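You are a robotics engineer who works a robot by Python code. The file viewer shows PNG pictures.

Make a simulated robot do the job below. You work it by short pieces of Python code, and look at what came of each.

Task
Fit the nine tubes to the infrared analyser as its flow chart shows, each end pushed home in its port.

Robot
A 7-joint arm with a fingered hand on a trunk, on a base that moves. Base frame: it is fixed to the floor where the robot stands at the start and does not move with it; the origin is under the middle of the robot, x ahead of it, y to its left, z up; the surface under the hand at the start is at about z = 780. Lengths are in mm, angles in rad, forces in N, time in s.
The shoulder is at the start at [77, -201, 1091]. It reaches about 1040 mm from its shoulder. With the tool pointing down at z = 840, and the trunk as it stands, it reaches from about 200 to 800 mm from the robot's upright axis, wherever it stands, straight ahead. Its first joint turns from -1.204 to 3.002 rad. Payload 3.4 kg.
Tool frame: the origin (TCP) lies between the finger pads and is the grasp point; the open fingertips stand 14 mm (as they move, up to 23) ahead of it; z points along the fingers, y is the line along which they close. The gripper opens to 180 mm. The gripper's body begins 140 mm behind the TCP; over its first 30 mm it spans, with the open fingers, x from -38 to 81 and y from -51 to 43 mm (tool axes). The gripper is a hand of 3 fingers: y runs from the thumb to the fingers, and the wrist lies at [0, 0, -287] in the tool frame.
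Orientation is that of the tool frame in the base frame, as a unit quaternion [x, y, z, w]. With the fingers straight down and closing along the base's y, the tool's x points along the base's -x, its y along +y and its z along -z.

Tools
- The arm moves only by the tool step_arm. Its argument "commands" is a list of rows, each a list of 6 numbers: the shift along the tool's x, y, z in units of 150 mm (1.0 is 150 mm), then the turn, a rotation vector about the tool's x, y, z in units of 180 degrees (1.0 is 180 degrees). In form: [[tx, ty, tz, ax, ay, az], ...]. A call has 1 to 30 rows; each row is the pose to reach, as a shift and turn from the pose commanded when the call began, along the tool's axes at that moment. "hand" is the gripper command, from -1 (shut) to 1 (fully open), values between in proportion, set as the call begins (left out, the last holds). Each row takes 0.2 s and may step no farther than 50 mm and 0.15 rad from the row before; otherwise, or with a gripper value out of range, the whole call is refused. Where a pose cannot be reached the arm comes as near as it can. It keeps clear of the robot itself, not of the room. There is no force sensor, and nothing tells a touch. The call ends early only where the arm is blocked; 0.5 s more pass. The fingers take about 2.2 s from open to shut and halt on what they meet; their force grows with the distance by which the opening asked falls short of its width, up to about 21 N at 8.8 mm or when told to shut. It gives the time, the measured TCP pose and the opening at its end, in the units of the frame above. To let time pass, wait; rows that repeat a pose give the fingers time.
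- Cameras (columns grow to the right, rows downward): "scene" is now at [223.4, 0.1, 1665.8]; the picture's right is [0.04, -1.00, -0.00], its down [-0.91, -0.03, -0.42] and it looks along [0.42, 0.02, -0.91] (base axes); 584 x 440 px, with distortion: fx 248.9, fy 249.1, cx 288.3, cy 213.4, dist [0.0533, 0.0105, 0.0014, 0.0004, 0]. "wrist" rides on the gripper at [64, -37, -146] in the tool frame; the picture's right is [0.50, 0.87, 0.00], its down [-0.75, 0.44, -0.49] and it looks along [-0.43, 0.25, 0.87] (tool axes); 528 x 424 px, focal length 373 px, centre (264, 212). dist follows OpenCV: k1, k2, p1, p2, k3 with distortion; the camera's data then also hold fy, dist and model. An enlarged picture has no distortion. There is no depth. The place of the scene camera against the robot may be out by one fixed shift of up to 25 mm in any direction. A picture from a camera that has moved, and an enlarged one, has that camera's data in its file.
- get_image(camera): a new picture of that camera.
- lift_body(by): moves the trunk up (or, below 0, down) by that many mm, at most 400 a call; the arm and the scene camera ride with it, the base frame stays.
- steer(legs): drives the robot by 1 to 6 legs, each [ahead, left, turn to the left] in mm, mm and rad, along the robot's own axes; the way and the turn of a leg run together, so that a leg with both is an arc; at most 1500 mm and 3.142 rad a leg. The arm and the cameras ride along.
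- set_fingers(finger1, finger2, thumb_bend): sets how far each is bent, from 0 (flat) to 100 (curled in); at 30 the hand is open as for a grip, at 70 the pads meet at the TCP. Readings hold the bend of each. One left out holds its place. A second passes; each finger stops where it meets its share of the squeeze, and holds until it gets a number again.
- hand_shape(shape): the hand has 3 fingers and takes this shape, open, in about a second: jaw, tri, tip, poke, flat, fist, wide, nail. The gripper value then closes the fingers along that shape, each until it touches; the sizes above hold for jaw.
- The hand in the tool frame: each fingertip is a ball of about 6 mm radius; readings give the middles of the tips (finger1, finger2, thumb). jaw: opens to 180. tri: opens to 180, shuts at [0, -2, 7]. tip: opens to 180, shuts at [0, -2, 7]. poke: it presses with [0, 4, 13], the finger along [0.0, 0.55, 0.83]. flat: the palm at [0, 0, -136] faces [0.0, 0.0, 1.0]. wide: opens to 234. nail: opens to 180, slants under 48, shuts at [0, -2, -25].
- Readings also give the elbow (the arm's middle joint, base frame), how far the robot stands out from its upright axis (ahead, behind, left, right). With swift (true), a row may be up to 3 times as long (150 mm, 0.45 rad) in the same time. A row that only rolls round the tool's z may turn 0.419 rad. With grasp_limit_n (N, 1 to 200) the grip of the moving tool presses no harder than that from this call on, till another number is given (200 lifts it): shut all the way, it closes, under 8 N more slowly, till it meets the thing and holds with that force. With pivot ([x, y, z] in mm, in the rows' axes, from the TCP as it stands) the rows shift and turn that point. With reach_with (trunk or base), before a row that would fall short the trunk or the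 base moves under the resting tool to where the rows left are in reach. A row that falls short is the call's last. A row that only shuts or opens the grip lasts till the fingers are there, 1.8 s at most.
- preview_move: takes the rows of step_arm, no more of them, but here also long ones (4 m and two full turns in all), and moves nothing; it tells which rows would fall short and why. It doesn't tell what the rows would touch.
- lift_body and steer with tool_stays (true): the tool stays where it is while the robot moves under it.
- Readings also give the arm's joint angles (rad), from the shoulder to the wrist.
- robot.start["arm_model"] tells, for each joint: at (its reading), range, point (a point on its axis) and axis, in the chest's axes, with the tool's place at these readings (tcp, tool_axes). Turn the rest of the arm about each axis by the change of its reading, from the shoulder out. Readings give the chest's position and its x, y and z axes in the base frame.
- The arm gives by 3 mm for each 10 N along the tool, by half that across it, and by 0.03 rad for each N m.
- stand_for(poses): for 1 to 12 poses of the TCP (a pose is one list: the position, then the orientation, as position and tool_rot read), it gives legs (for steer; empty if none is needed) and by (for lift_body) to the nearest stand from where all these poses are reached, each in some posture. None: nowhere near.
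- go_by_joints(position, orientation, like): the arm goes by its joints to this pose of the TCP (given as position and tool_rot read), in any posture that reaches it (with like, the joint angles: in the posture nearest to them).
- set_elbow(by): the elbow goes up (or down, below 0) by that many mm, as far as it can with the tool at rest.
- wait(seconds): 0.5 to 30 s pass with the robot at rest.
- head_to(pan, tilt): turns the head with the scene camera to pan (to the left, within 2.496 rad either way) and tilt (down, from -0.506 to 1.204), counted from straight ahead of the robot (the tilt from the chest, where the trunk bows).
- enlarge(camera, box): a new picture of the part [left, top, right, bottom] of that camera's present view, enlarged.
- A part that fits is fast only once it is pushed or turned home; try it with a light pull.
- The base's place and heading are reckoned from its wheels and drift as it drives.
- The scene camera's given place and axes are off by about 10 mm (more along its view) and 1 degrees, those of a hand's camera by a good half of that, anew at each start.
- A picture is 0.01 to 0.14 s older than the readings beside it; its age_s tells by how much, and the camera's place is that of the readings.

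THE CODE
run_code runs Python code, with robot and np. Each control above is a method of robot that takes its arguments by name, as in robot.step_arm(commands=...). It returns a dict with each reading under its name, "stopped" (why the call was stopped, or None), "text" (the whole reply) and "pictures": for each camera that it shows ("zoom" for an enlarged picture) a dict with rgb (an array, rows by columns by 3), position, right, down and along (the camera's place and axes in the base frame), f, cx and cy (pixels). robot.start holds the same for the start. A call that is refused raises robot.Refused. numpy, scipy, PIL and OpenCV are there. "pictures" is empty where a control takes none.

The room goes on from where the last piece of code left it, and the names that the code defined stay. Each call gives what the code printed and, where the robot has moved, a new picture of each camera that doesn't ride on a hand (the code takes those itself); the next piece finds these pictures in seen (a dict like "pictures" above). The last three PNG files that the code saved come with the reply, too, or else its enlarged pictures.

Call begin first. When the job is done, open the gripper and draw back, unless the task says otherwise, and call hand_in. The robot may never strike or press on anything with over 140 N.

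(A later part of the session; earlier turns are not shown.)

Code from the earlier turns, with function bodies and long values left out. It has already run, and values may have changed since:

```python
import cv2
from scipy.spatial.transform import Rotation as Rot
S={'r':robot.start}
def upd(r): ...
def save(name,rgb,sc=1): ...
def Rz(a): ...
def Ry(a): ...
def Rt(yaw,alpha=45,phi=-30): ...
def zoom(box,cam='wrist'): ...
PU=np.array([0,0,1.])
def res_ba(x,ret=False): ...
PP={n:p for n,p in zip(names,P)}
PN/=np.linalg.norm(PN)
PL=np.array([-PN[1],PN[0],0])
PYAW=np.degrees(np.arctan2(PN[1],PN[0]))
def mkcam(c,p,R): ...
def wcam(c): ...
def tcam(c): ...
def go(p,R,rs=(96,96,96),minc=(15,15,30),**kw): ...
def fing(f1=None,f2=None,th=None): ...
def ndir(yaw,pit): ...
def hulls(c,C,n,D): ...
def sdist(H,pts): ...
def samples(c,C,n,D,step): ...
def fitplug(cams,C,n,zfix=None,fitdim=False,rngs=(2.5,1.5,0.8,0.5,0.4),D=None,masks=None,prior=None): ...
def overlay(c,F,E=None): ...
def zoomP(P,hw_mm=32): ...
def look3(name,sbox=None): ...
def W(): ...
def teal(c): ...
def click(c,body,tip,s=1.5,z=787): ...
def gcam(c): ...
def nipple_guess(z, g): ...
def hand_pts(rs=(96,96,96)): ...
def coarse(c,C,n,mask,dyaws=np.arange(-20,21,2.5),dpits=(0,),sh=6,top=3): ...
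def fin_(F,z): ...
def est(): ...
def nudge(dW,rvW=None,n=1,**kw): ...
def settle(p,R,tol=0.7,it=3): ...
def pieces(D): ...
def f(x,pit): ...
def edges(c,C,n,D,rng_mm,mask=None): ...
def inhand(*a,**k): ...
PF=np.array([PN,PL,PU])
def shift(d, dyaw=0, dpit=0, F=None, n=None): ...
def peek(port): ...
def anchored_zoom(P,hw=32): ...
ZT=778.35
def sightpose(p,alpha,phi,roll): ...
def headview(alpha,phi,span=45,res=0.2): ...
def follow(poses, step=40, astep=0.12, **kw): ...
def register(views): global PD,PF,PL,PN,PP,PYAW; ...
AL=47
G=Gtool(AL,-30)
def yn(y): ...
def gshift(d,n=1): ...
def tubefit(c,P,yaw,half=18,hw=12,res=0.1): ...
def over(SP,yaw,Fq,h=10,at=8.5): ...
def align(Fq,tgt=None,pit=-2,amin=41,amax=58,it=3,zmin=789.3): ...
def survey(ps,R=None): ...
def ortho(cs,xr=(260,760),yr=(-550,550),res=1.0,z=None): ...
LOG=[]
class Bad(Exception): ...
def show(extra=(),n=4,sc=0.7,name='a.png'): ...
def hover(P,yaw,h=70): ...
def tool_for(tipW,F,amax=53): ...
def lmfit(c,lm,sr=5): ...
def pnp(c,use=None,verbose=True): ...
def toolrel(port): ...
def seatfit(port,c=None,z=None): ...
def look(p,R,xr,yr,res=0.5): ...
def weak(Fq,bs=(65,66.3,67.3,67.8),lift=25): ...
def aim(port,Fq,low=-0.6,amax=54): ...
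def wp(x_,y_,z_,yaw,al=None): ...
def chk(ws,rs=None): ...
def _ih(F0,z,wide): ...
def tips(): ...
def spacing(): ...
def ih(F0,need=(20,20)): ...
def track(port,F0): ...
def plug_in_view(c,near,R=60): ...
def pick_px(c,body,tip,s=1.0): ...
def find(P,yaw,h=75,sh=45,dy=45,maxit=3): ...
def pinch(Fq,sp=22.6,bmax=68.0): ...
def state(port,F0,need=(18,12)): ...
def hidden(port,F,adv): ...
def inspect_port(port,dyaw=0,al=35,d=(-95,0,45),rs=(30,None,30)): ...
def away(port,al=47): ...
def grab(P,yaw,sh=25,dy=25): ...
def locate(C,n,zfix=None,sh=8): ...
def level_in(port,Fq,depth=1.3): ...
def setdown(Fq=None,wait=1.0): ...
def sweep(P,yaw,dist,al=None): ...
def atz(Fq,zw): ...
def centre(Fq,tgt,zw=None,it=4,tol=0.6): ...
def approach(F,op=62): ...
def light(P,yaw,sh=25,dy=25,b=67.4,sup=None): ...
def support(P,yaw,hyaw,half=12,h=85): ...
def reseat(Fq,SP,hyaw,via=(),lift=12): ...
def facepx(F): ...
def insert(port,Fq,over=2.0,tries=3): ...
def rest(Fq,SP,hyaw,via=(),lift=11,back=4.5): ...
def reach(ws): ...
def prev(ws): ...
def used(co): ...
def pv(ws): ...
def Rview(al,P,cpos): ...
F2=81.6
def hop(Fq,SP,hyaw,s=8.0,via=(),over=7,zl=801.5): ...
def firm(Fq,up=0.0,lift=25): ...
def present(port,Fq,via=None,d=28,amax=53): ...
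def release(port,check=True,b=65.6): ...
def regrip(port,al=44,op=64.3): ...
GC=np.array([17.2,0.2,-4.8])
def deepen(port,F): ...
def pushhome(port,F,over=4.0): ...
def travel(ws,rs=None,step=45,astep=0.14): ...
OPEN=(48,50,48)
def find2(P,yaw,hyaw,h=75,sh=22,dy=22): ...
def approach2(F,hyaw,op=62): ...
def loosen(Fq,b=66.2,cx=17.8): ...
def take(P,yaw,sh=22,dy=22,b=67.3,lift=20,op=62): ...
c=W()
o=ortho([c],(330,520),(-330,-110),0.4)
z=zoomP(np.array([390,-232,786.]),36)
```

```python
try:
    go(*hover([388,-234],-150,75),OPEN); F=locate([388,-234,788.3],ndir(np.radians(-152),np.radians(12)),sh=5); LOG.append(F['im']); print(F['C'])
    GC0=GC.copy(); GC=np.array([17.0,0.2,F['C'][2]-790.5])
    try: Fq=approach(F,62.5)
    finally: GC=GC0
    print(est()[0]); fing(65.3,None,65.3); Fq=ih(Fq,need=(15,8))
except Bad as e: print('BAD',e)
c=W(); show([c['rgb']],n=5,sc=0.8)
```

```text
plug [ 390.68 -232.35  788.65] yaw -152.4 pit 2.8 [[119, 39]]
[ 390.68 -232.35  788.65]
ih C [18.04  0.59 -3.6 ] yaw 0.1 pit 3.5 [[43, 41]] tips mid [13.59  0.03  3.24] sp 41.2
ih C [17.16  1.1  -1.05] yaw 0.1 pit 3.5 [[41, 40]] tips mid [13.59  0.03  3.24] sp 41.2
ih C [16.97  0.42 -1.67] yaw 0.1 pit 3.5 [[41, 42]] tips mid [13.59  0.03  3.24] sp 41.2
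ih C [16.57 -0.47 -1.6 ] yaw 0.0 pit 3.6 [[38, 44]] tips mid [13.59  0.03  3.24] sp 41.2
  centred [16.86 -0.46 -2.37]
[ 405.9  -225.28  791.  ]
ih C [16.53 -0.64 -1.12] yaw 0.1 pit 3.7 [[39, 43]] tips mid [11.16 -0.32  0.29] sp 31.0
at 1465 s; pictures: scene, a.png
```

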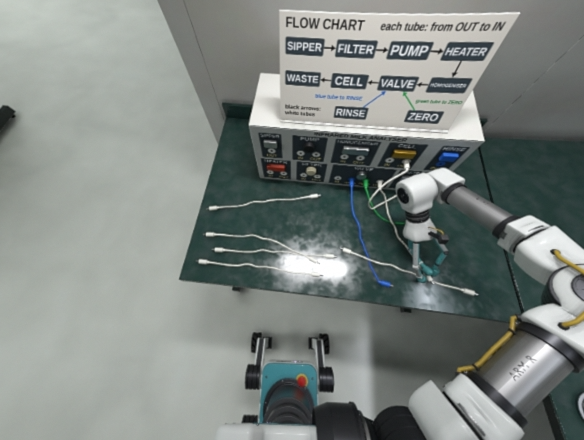

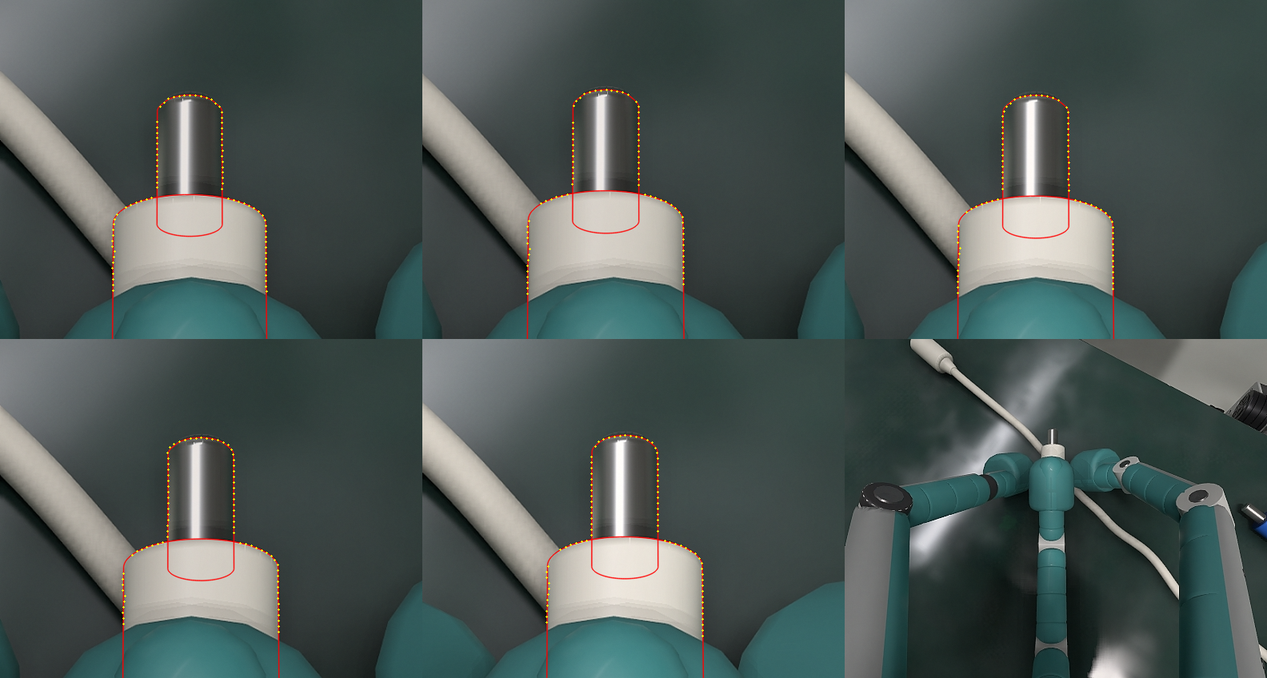

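```python
def firm(Fq,up=0.0,lift=25,bs=(68,)):
    if up: gshift([0,0,up])
    for b in bs: fing(b,None,b)
    Fq=ih(dict(C=Fq['C']-[1.2,0,up+0.8],n=Fq['n']),need=(15,8)); nudge([0,0,lift],n=4); Fq=ih(Fq,need=(15,8))
    t=tips(); m=t.mean(0); pin=Fq['C']+Fq['n']*((m-Fq['C'])@Fq['n']); print('  depth',(pin-m).round(1),'behind centre %.1f'%((Fq['C']-m)@Fq['n']),t.round(1).tolist()); return Fq
try:
    gshift([-1.2,-0.5,0]); Fq=firm(dict(C=Fq['C']+[1.2,0.5,0],n=Fq['n']),bs=(66.5,68))
except Bad as e: print('BAD',e)
c=W(); show([c['rgb']],n=2,sc=0.9)
```

```text
ih C [16.04 -0.72 -1.47] yaw 4.3 pit 5.6 [[37, 45]] tips mid [ 9.42 -1.1  -1.88] sp 21.2
ih C [14.6  -1.33 -3.2 ] yaw -8.5 pit 4.3 [[33, 40]] tips mid [ 8.01  0.17 -2.86] sp 20.6
  depth [-0.  -0.5 -0.8] behind centre 6.7 [[7.0, -9.8, -5.1], [9.0, 10.2, -0.6]]
at 1469 s; pictures: scene, a.png
```

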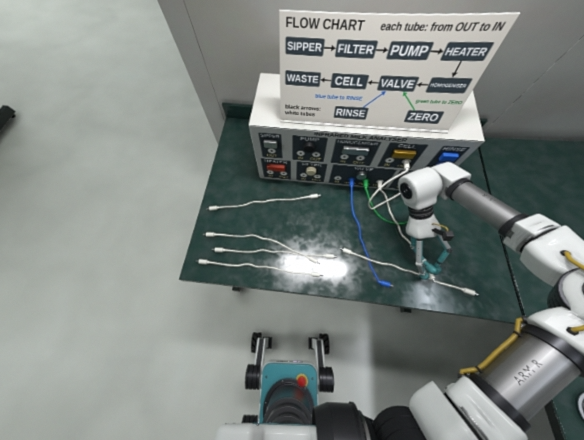

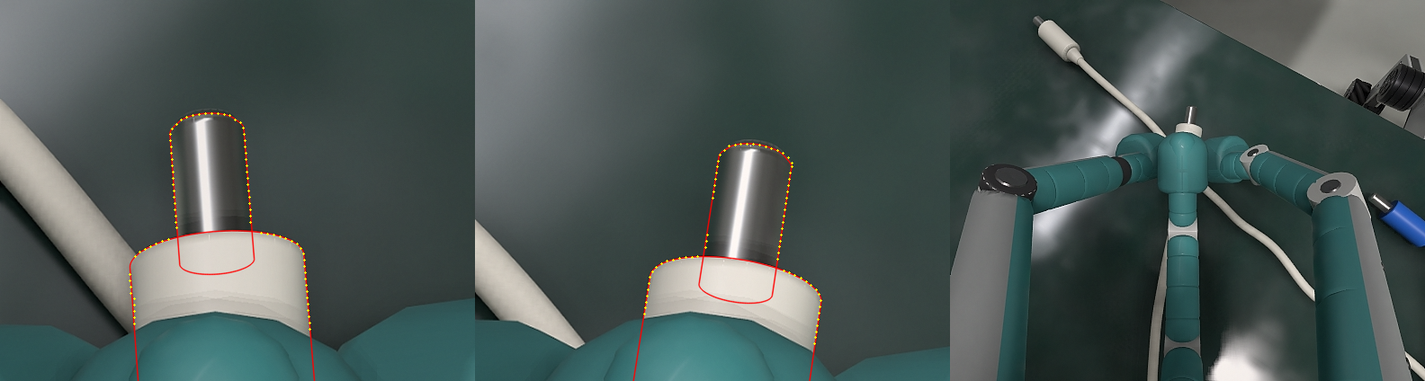

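```python
def staged(ws,Fq,lim=14,step=12,astep=0.1):
    for w_ in ws:
        follow([w_],step=step,astep=astep); Fq=ih(Fq,need=(15,8)); S['Fq']=Fq
        if Fq['pit']>lim: raise Bad('creep')
    return Fq
try:
    Fq=staged([wp(430,-235,835,-125),wp(470,-245,865,-85),wp(515,-215,910,-45),wp(575,-135,958,-5)],Fq)
except Bad as e: print('BAD',e); Fq=S['Fq']
z=zoom([330,130,460,228],'scene'); c=W(); show([c['rgb'],z['rgb']],n=4,sc=0.8)
```

```text
ih C [14.43 -1.5  -3.89] yaw -12.3 pit 5.1 [[28, 46]] tips mid [ 7.63  0.36 -2.8 ] sp 20.3
ih C [14.15 -1.61 -3.91] yaw -14.9 pit 6.0 [[28, 47]] tips mid [ 7.34 -0.12 -2.73] sp 21.3
ih C [13.81 -1.67 -3.55] yaw -16.1 pit 7.0 [[30, 26]] tips mid [ 7.32  0.44 -2.82] sp 20.2
ih C [13.42 -1.66 -3.13] yaw -17.8 pit 10.9 [[26, 47]] tips mid [ 7.48  0.66 -2.8 ] sp 20.7
at 1479 s; pictures: scene, a.png
```

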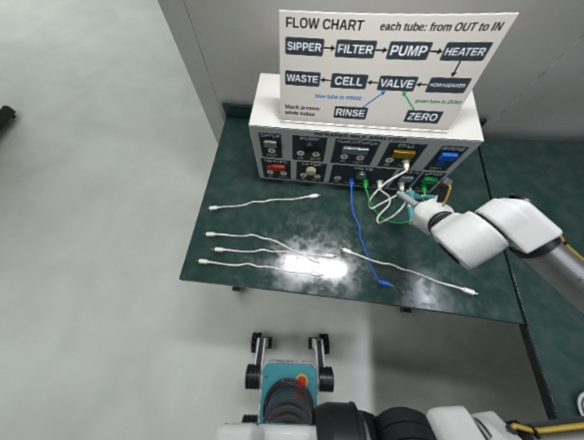

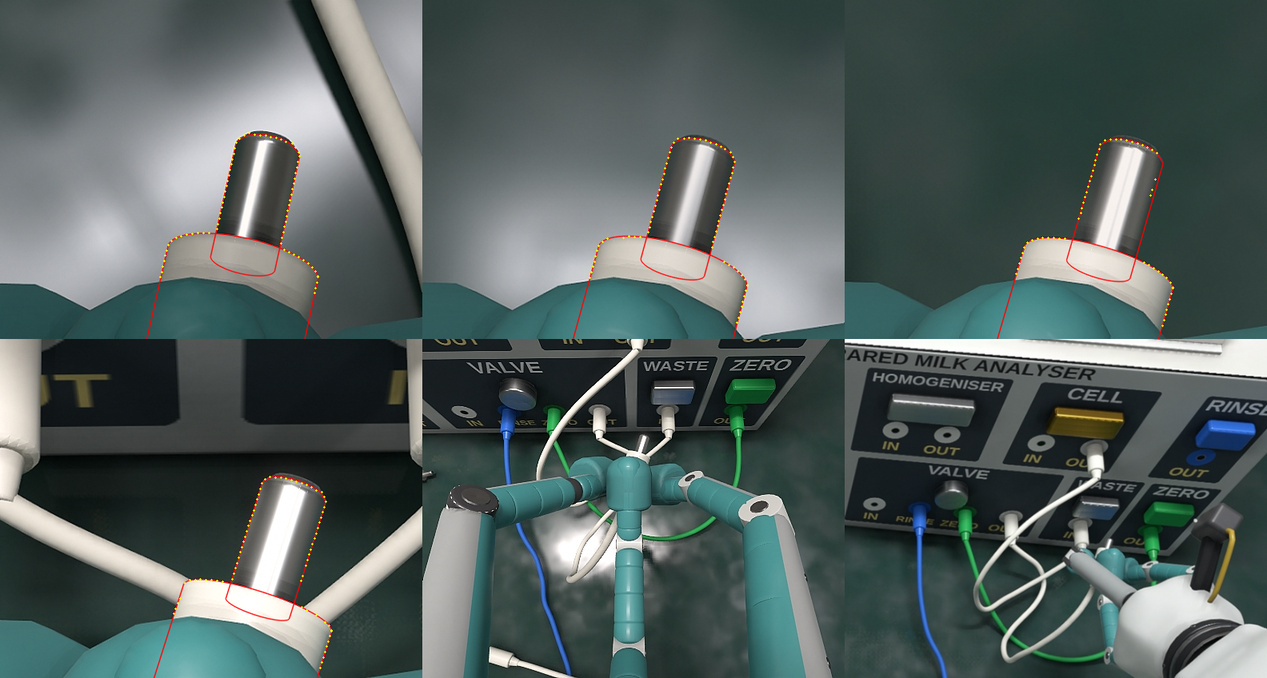

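```python
def enter(port,Fq,stop=-5.0):
    if abs(Fq['ang'][1])>8 or abs(Fq['ang'][0])>5: raise Bad('angle')
    u0=facepx(Fq); face=Fq['rel'][0]-11.55; step=min(2.0,max(0.8,-12.3-face))
    for i in range(16):
        cl=np.clip(-0.35*Fq['rel'][1:]-[0,0.1],-0.4,0.4) if (i and face<-11) else np.zeros(2)
        if face>-9.5: cl=np.clip(0.12*Fq['ang'],-0.6,0.6)
        shift([step,*cl]); F=track(port,Fq); S['Fq']=F
        if F['inl'][0][0]<15: raise Bad('weak track')
        Fq=F; face=F['face'][0]; slip=(facepx(F)-u0)[1]/13.5
        if slip>0.9 and face<-8.5: raise Bad('contact at entry')
        if face>stop-0.5: break
        step=1.1 if face<-9.3 else min(1.7,stop-face)
    return Fq
try:
    Fq=present('cin',Fq,amax=55,d=18); Fq=aim('cin',Fq,low=-0.2,amax=56); Fq=enter('cin',Fq,-5.3)
except Bad as e: print('BAD',e)
c=W(); show([c['rgb']],n=5,sc=0.8)
```

```text
[ 55.08 168.56 191.24   0.     0.57]
ih C [12.99 -1.53 -2.66] yaw -19.2 pit 15.4 [[28, 53]] tips mid [ 6.77  0.79 -3.12] sp 20.9
   tip rel [-17.68   0.6    2.87] ang [-1.38  7.4 ] marks 7 [ 0.29 -0.76  0.95]
ih C [14.43 -1.59 -5.71] yaw -21.2 pit 30.1 [[29, 55]] tips mid [ 6.77  0.79 -3.12] sp 20.9
   tip rel [-12.67  -0.32   1.25] ang [-1.8  20.58] marks 7 [ 1.08 -0.06 -0.53]
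ih C [14.38 -1.59 -5.56] yaw -21.1 pit 30.1 [[29, 49]] tips mid [ 6.77  0.79 -3.12] sp 20.9
   tip rel [-2.85 -0.33 -1.65] ang [-1.71 20.21] marks 6 [ 3.11 -2.1  -2.43]
ih C [14.37 -1.59 -5.56] yaw -21.1 pit 30.1 [[29, 49]] tips mid [ 6.77  0.79 -3.12] sp 20.9
   tip rel [-2.81 -0.41 -1.42] ang [-1.74 20.3 ] marks 6 [ 3.21 -1.89 -2.32]
ih C [14.4  -1.58 -5.59] yaw -21.1 pit 30.0 [[29, 52]] tips mid [ 6.77  0.79 -3.12] sp 20.9
   tip rel [-3.87 -0.28  2.47] ang [-1.73 20.58] marks 7 [ 0.48 -0.26 -0.56]
ih C [14.39 -1.58 -5.55] yaw -21.1 pit 30.0 [[29, 51]] tips mid [ 6.77  0.79 -3.12] sp 20.9
   tip rel [-3.67 -0.48  1.23] ang [-1.74 20.62] marks 6 [ 0.39 -0.18  0.68]
ih C [14.38 -1.58 -5.54] yaw -21.0 pit 29.9 [[29, 44]] tips mid [ 6.77  0.79 -3.12] sp 20.9
   tip rel [-2.6   0.43  0.53] ang [-1.65 20.57] marks 6 [0.51 0.51 0.33]
BAD angle
at 1488 s; pictures: scene, a.png
```

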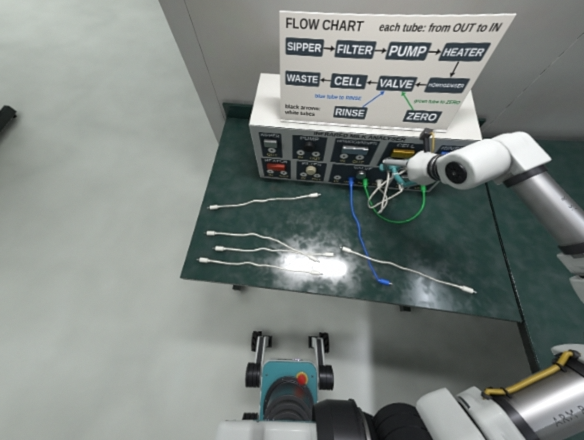

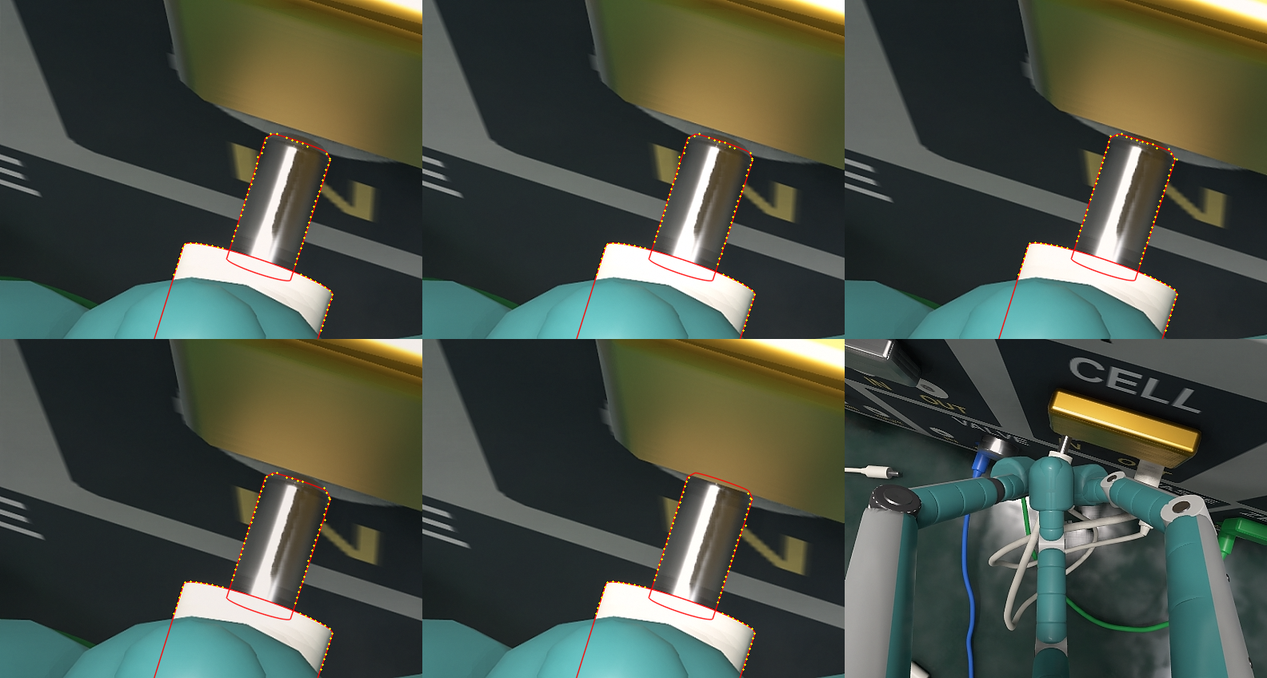

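```python
try:
    Fq=state('cin',dict(C=np.array([14.38,-1.58,-5.54]),n=ndir(np.radians(-21),np.radians(30)))); u0=facepx(Fq); F=Fq
    shift([1.3,-0.3,0]); F=track('cin',F); print('tip',F['rel'],(facepx(F)-u0)/13.5)
    for i in range(3):
        shift([1.0,np.clip(-0.5*F['rel'][1],-0.5,0.5),np.clip(0.4*(0.5-F['rel'][2]),-0.5,0.5)]); F=track('cin',F); sl=(facepx(F)-u0)/13.5; print('tip',F['rel'],sl)
        if sl[1]>0.5 or F['rel'][0]>1.6: break
except Bad as e: print('BAD',e)
c=W(); show([c['rgb']],n=5,sc=0.8)
```

```text
ih C [14.38 -1.58 -5.53] yaw -21.0 pit 29.9 [[29, 43]] tips mid [ 6.77  0.79 -3.12] sp 20.9
   tip rel [-2.61  0.42  0.55] ang [-1.65 20.58] marks 6 [0.5  0.52 0.35]
face [-12.19   0.23  -3.77] ang [-1.59 19.27] tool [-37.35  -2.54  -0.95] C [14.1  -1.57 -4.92] [[29, 38]] 6
tip [-1.34 -0.08  0.02] [ 0.03 -0.01]
face [-11.94   0.15  -3.85] ang [-2.08 20.61] tool [-36.73  -2.62  -0.32] C [14.05 -1.44 -5.94] [[27, 34]] 3
tip [-1.18 -0.24  0.2 ] [-0.06  0.53]
at 1492 s; pictures: scene, a.png
```

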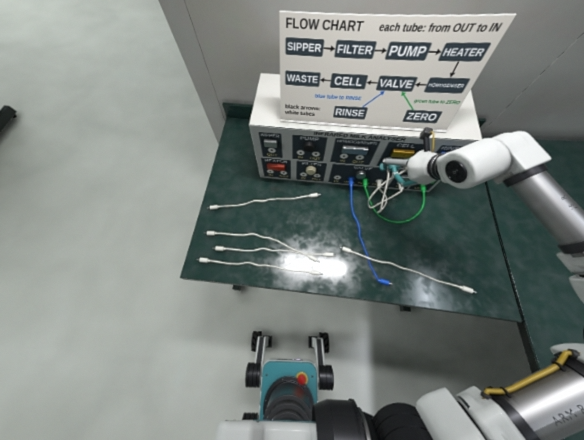

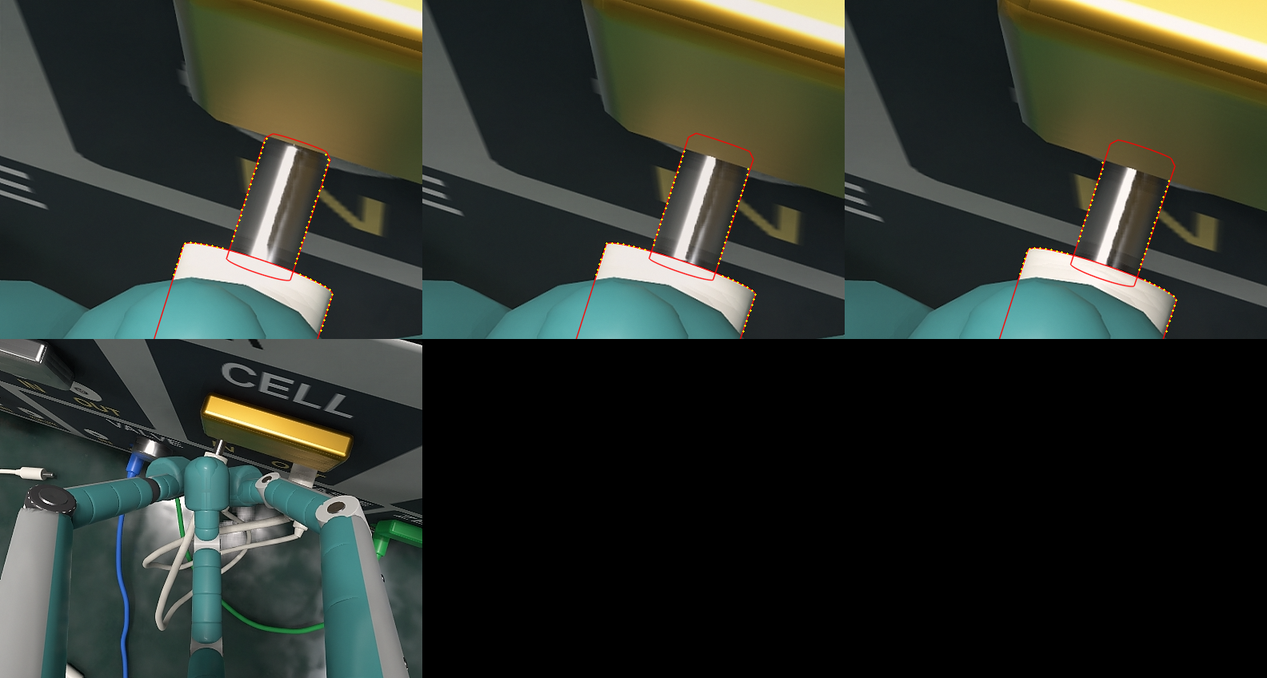

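```python
try:
    shift([-1.5,0,0]); shift([0,0,1.6]); F=track('cin',F); u0=facepx(F); print('tip',F['rel'])
    for i in range(4):
        shift([1.0,np.clip(-0.5*F['rel'][1],-0.5,0.5),0]); F=track('cin',F); sl=(facepx(F)-u0)/13.5; print('tip',F['rel'],sl)
        if sl[1]>0.45 or F['rel'][0]>1.3: break
except Bad as e: print('BAD',e)
z=zoom([355,135,452,208],'scene'); show([z['rgb']],n=5,sc=0.8)
```

```text
face [-13.53  -0.17  -2.75] ang [-3.23 19.62] tool [-38.07  -2.59   0.57] C [13.66 -1.42 -5.59] [[26, 41]] 5
tip [-2.71 -0.78  1.11]
face [-12.35  -0.19  -2.89] ang [-3.3  19.35] tool [-36.92  -2.57   0.48] C [13.66 -1.43 -5.56] [[26, 34]] 1
tip [-1.52 -0.81  0.92] [ 0.01 -0.02]
face [-12.39  -0.17  -2.74] ang [-3.3  19.41] tool [-36.95  -2.55   0.58] C [13.64 -1.43 -5.54] [[26, 35]] 1
tip [-1.57 -0.79  1.08] [ 0.   -0.01]
face [-11.28   0.6   -2.36] ang [-3.17 19.11] tool [-35.85  -1.8    0.92] C [13.61 -1.42 -5.44] [[26, 30]] 3
tip [-0.43  0.    1.41] [ 0.01 -0.03]
face [-10.47   0.99  -1.65] ang [-4.19 18.15] tool [-34.82  -0.99   1.3 ] C [13.21 -1.49 -4.96] [[25, 26]] 3
tip [0.43 0.19 1.93] [0.33 0.22]
at 1501 s; pictures: scene, a.png
```

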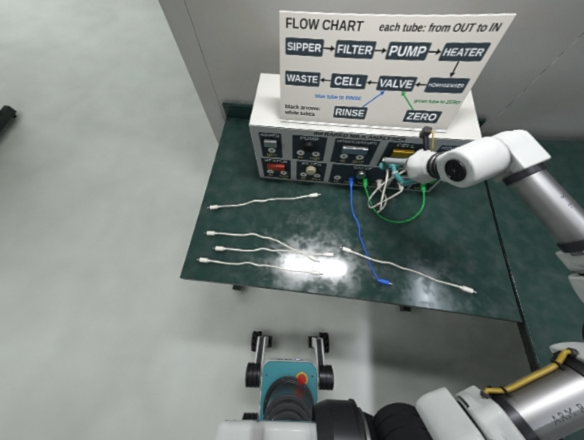

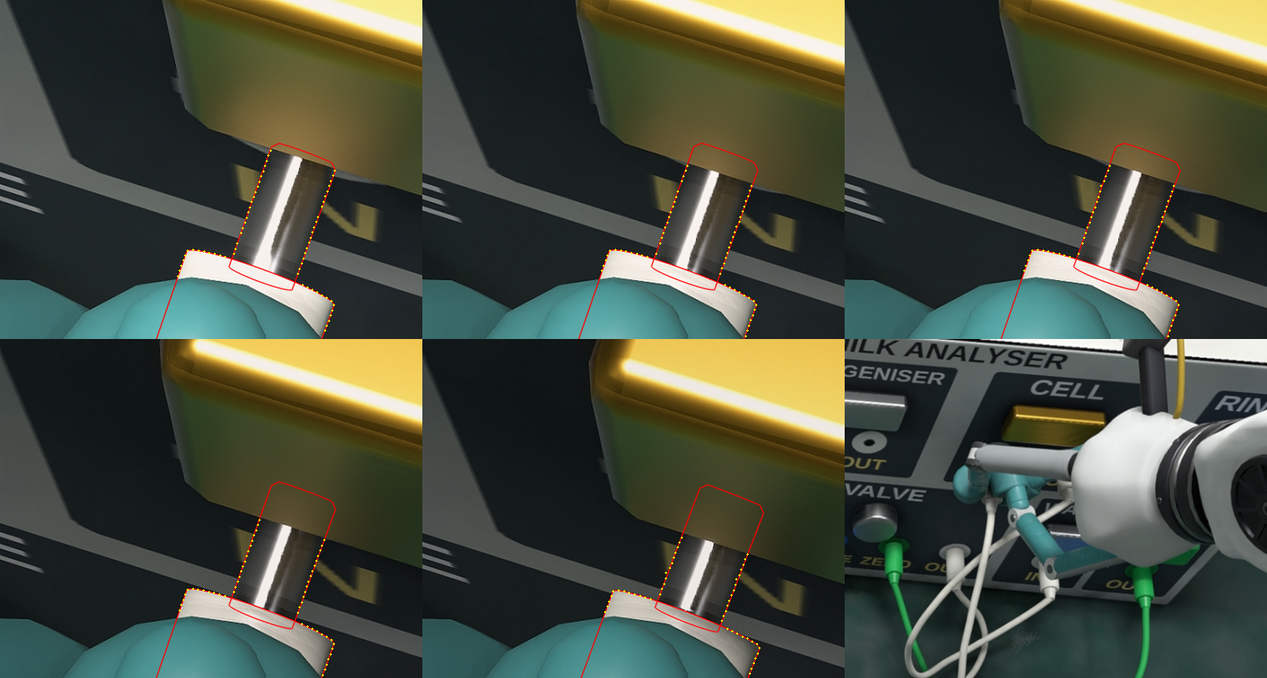

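```python
try:
    for i in range(3):
        shift([0.9,-0.2,-0.15]); F=track('cin',F); sl=(facepx(F)-u0)/13.5; print('tip',F['rel'],sl)
        if sl[1]>0.8 or F['rel'][0]>2.0: break
except Bad as e: print('BAD',e)
z=zoom([240,80,400,208]); show([z['rgb']],n=5,sc=0.8)
```

```text
face [-10.62   1.05  -1.31] ang [-4.29 16.93] tool [-34.8   -0.87   1.24] C [12.86 -1.41 -4.34] [[25, 26]] 3
tip [0.35 0.23 2.03] [0.33 0.3 ]
face [-8.31  0.26 -1.71] ang [-3.02 16.33] tool [-32.69  -1.97   0.83] C [12.97 -1.42 -4.18] [[24, 16]] 7
tip [ 2.71 -0.33  1.52] [0.09 0.02]
at 1505 s; pictures: scene, a.png
```

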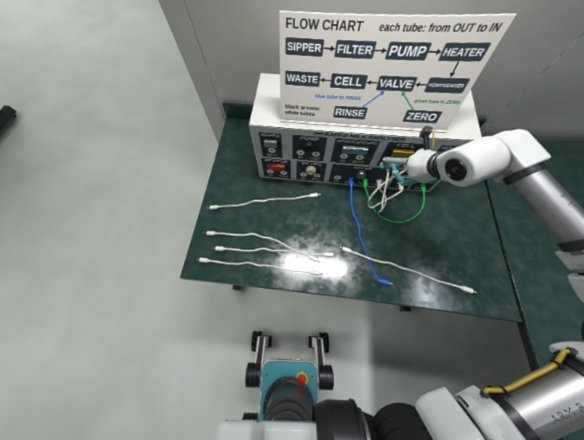

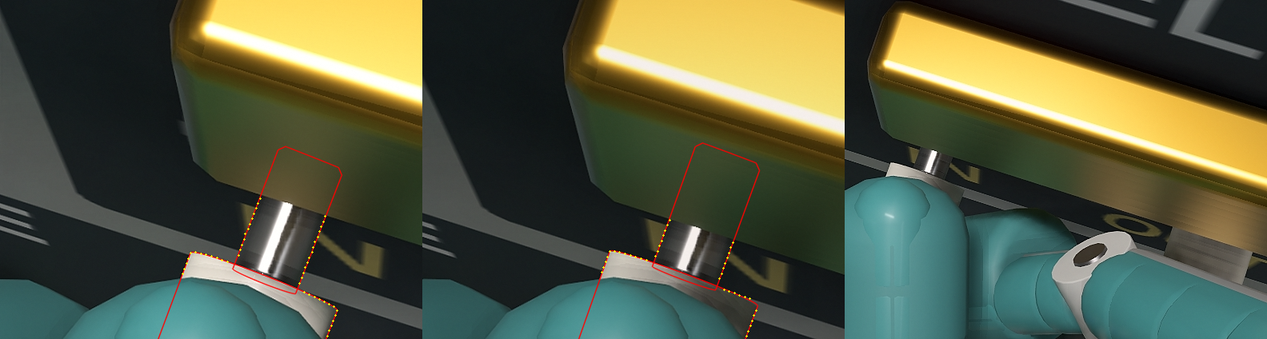

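```python
def lever(port,F,d,dyaw=0,dpit=0):
    RG=F['R']@G; pinG=F['C']-7.0*F['n']; pin=F['p']+RG@pinG; tip=F['tipW']
    shift(d,dyaw,dpit,dict(p=F['p'],tipW=pin),n=3)
    rv=np.radians(dyaw*PU-dpit*PL); RG2=Rot.from_rotvec(rv).as_matrix()@RG
    n2=tip-(pin+PF.T@np.array([0,d[1],d[2]])); n2=RG2.T@n2/np.linalg.norm(n2)
    F=track(port,dict(C=pinG+7*n2,n=n2)); print('   tip',F['rel']); return F
try:
    for i in range(2):
        F=lever('cin',F,[0.4,-0.3,2.5],-2,1.5)
except Bad as e: print('BAD',e)
z=zoom([240,80,400,208]); show([z['rgb']],n=5,sc=0.8)
```

```text
face [-7.33  0.35 -1.33] ang [-2.3   8.95] tool [-32.62  -1.92   2.86] C [13.39 -1.21 -4.43] [[26, 12]] 7
   tip [ 4.02 -0.1   0.46]
face [-6.71  0.32 -0.55] ang [-1.74  1.53] tool [-31.91  -1.9    4.6 ] C [12.94 -0.91 -4.08] [[25, 9]] 6
   tip [ 4.78 -0.03 -0.25]
at 1515 s; pictures: scene, a.png
```

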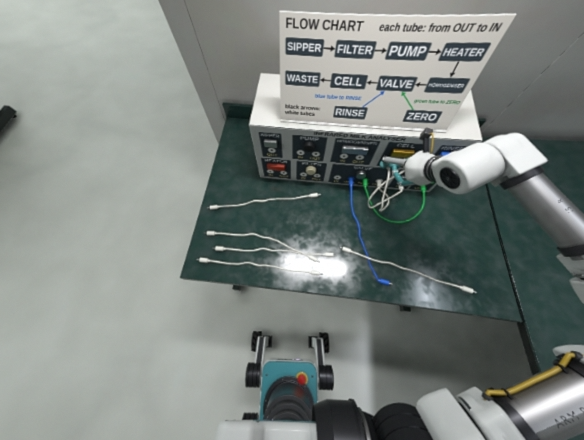

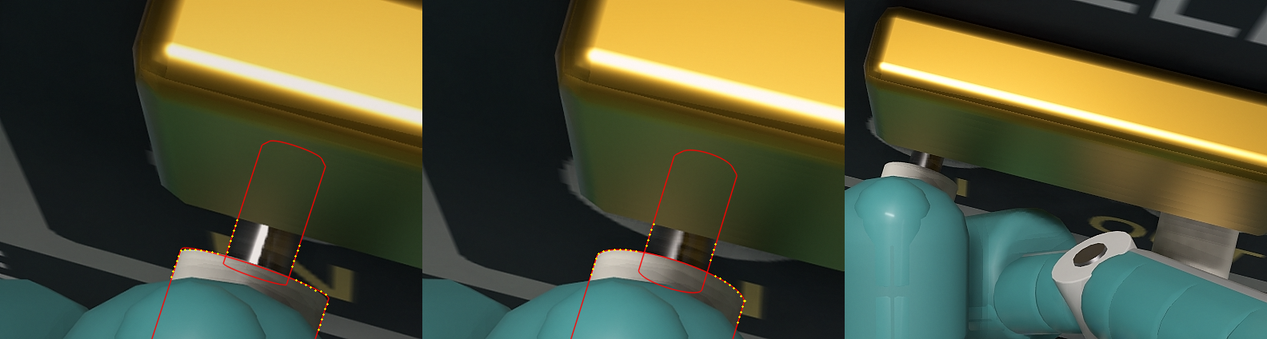

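```python
try:
    for i in range(3):
        F=lever('cin',F,[1.8,np.clip(0.25*F['ang'][0],-0.7,0.7),np.clip(0.25*F['ang'][1],-0.7,0.9)],-3.5,2.3)
        if F['face'][0]>-1.5: break
except Bad as e: print('BAD',e)
z=zoom([240,80,400,208]); show([z['rgb']],n=5,sc=0.8); print(tips())
```

```text
face [-5.42  0.09 -0.34] ang [-1.59 -0.3 ] tool [-31.12  -1.9    5.32] C [13.25 -0.41 -4.6 ] [[21, 6]] 3
   tip [ 6.07 -0.23 -0.41]
face [-3.23  0.04 -0.09] ang [-1.65 -0.82] tool [-29.37  -1.59   5.36] C [13.41  0.01 -4.83] [[23, 2]] 4
   tip [ 8.26 -0.29 -0.26]
face [ 15.43   2.38 -31.69] ang [-3.03 -1.49] tool [-27.63  -0.81   6.11] C [ 29.78   0.73 -37.86] [[22, 0]] 2
   tip [ 26.91   1.77 -31.99]
[[ 14.41 -11.55   3.04]
 [ 10.26  10.44  -2.33]]
at 1521 s; pictures: scene, a.png
```

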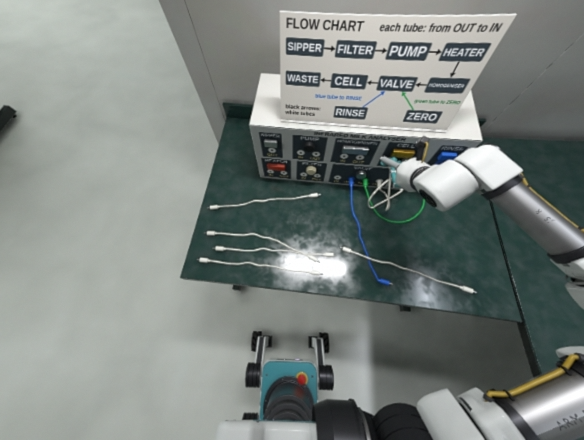

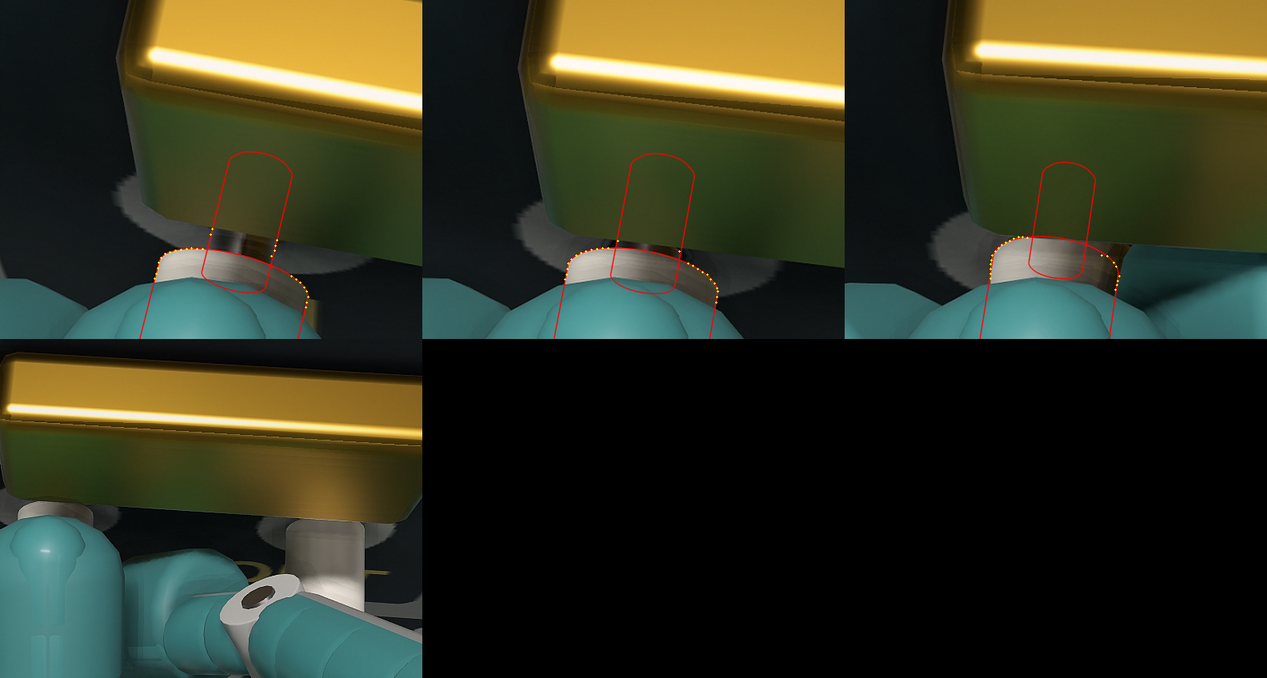

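```python
try:
    F=release('cin',b=65)
except Bad as e: print('BAD',e)
c=W(); show([c['rgb']],n=1,sc=1); print(tips())
```

```text
cin seat: face [-0.53  0.36 -0.08] ang [-2.18 -0.62] [[138, 0]] marks 7
[[ 13.6  -19.2    1.33]
 [ 12.72  19.19   2.43]]
at 1527 s; pictures: scene, a.png
```

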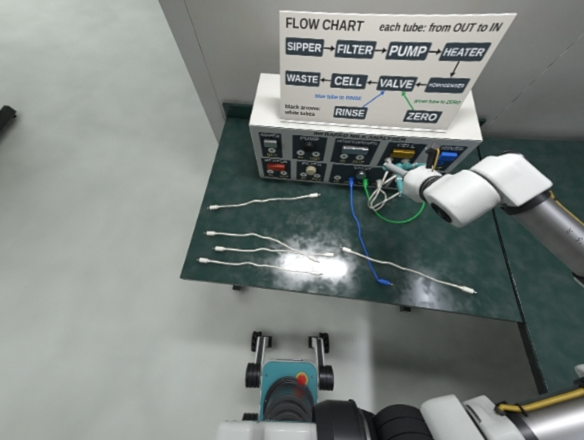

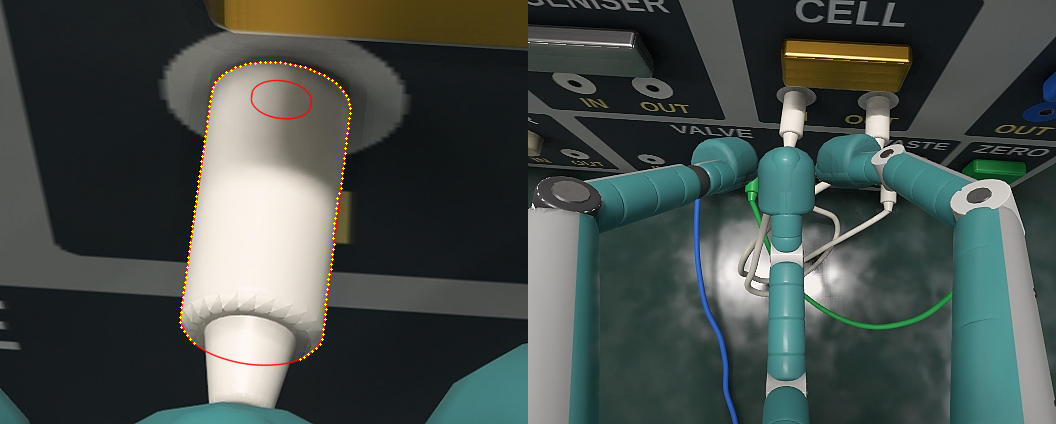

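```python
def regrip(port,al=44,op=64.3):
    RG=Rz(PYAW)@Ry(al-AL); R=RG@G.T; n0=RG.T@PN; tgt=np.array([16.5,0.0,-2.0]); p=PP[port]-13.8*PN-RG@tgt
    go(p+PF.T@np.array([-45,0,40]),R,(24,None,24)); fing(op,F2,op)
    follow([(p+PF.T@np.array([-12,0,14]),R),(p+PF.T@np.array([-2,0,2]),R)],step=12); settle(p+PF.T@np.array([-1,0,1]),R,tol=1)
    F=track(port,dict(C=tgt+[1,0,-1],n=n0))
    for i in range(3):
        d=F['C']-tgt
        if np.abs(d).max()<0.8 or np.abs(d).max()>5: break
        gshift(d*0.85); F=track(port,dict(C=tgt,n=F['n']))
    if np.abs(F['C']-tgt).max()>2: raise Bad('regrip off')
    for b in(66.2,68): fing(b,None,b)
    return track(port,dict(C=F['C']-[0.8,0,0],n=F['n']))
try:
    F=regrip('cin'); F=pushhome('cin',F); F=release('cin'); F=seatfit('cout')
except Bad as e: print('BAD',e)
c=W(); show([c['rgb']],n=5,sc=0.8)
```

```text
face [-0.66  0.31 -0.07] ang [-2.08 -1.34] tool [-31.61  -0.4    2.29] C [17.78  1.17 -2.98] [[43, 0]] 4
face [-0.73  0.3  -0.07] ang [-2.1  -1.74] tool [-30.77   0.61   1.8 ] C [16.91  0.16 -2.33] [[41, 0]] 4
face [-2.45 -0.19 -0.41] ang [0.28 2.31] tool [-30.69   0.62   1.92] C [15.03 -0.89 -3.65] [[32, 0]] 5
face [-0.49 -0.04  0.23] ang [-0.02  1.48] tool [-27.78   0.98   2.97] C [14.06 -1.02 -3.83] [[28, 0]] 5
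face [-0.21 -0.   -0.26] ang [-0.11  0.46] tool [-25.84   0.12   1.93] C [12.44 -0.1  -2.95] [[23, 0]] 4
[  9.75 -11.07  -1.71  10.28  11.77  -1.9 ]
cin seat: face [-0.33  0.02  0.  ] ang [-0.08  0.06] [[139, 0]] marks 7
cout seat: face [-0.36  0.02  0.  ] ang [-0.    0.06] [[123, 0]] marks 7
at 1543 s; pictures: scene, a.png
```

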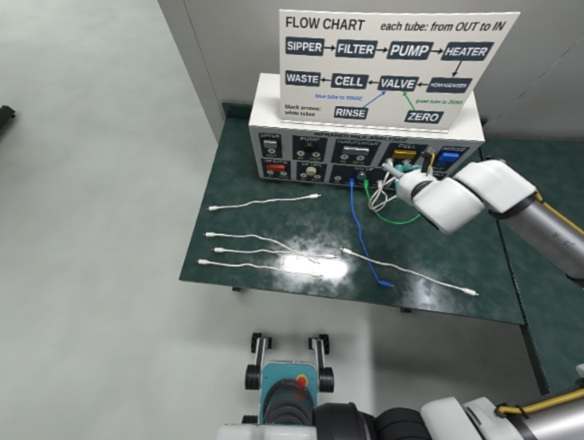

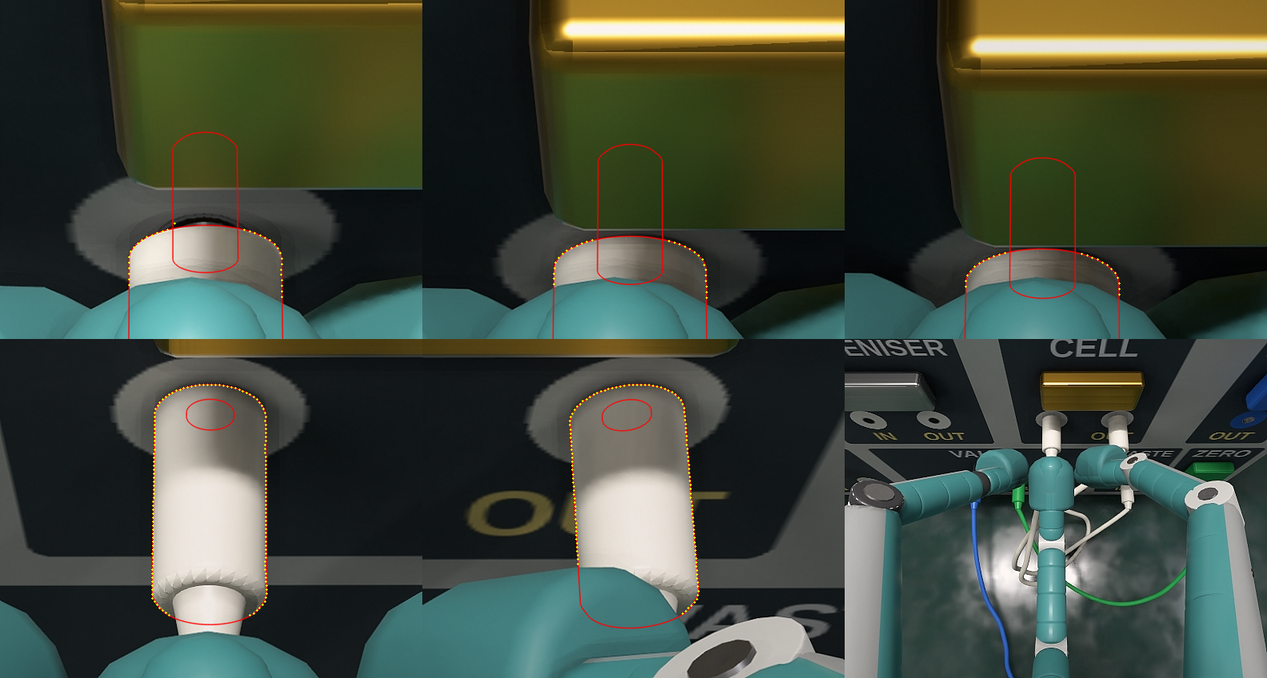

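```python
away('cin'); go(PP['cin']+PF.T@np.array([-190,-10,60]),Rt(PYAW,25),OPEN); c=W(); LOG.clear()
z1=zoomP(PP['win']-60*PN+[0,20,0],70); z2=zoomP(PP['cin']-55*PN+[0,-20,-25],65)
show([c['rgb'],z1['rgb'],z2['rgb']],n=0,sc=1,name='b.png')
vs=survey([(470,-220,1030),(470,20,1030),(490,230,1030),(490,430,1030)])
save('a.png',ortho(vs,(290,730),(-400,560),0.7))
```

```text
at 1555 s; pictures: scene, b.png, a.png
```

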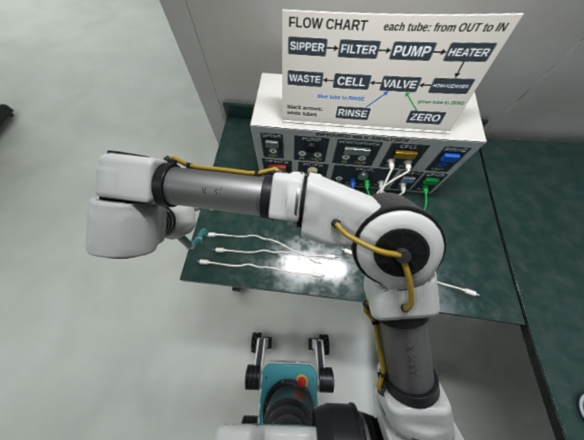

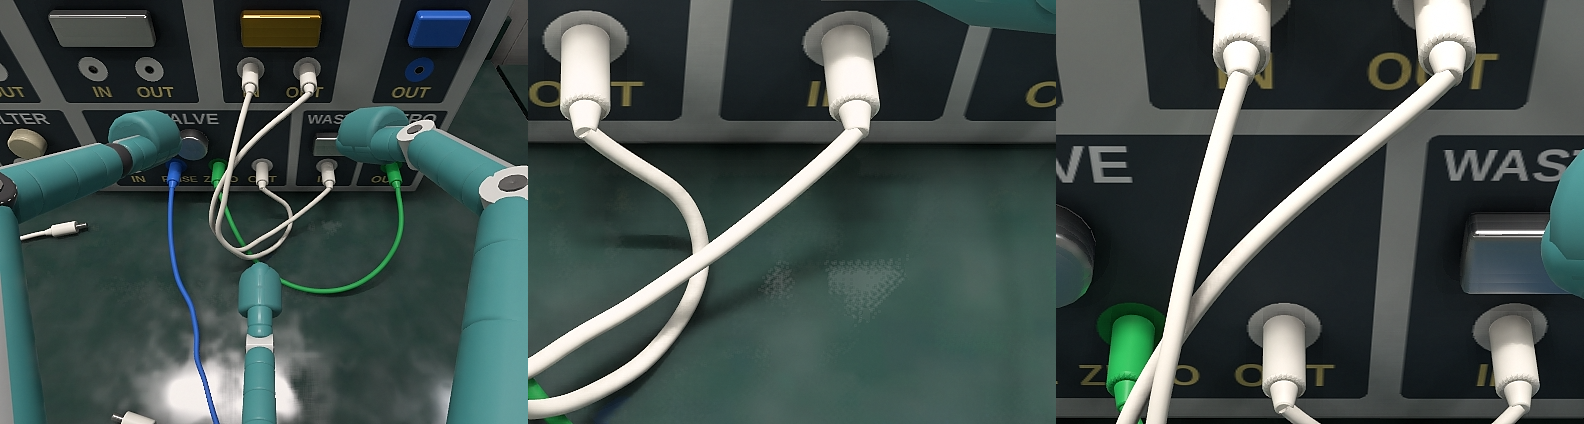

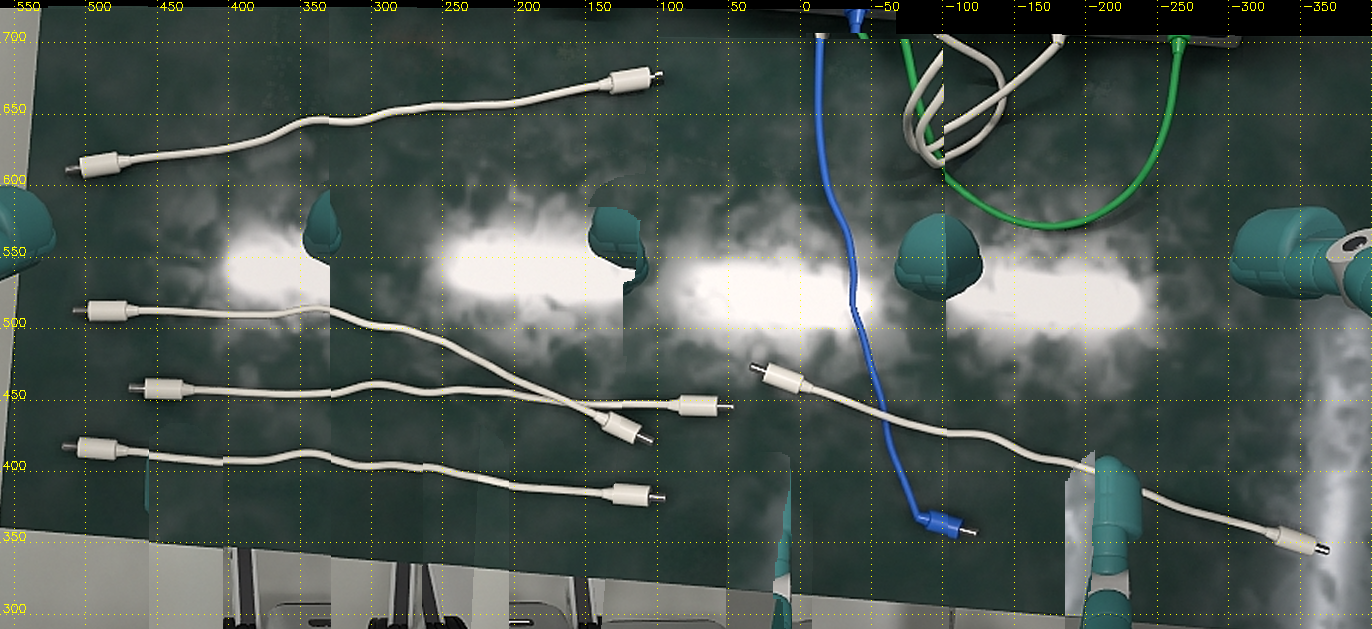

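```python
LOG.clear()
try:
    travel([wp(560,250,930,-5,50),wp(625,180,880,-5,47)],OPEN)
    sweep([681,168],-5,70)
    go(*hover([640,135],-45,110),OPEN); c=W()
except (Bad,RuntimeError) as e: print('BAD',e); c=W()
o=ortho([c],(560,740),(50,300),0.4); save('a.png',np.hstack([cv2.resize(c['rgb'],(560,o.shape[0])),o]))
```

```text
chk [ 67.85  54.43 227.1   -0.     0.43]
every row is in reach
fingertips at the last pose, as now bent (base frame): [[645.0, 140.0, 892.0], [594.0, 185.0, 840.0], [651.0, 221.0, 892.0]]
at 1581 s; pictures: scene, a.png
```

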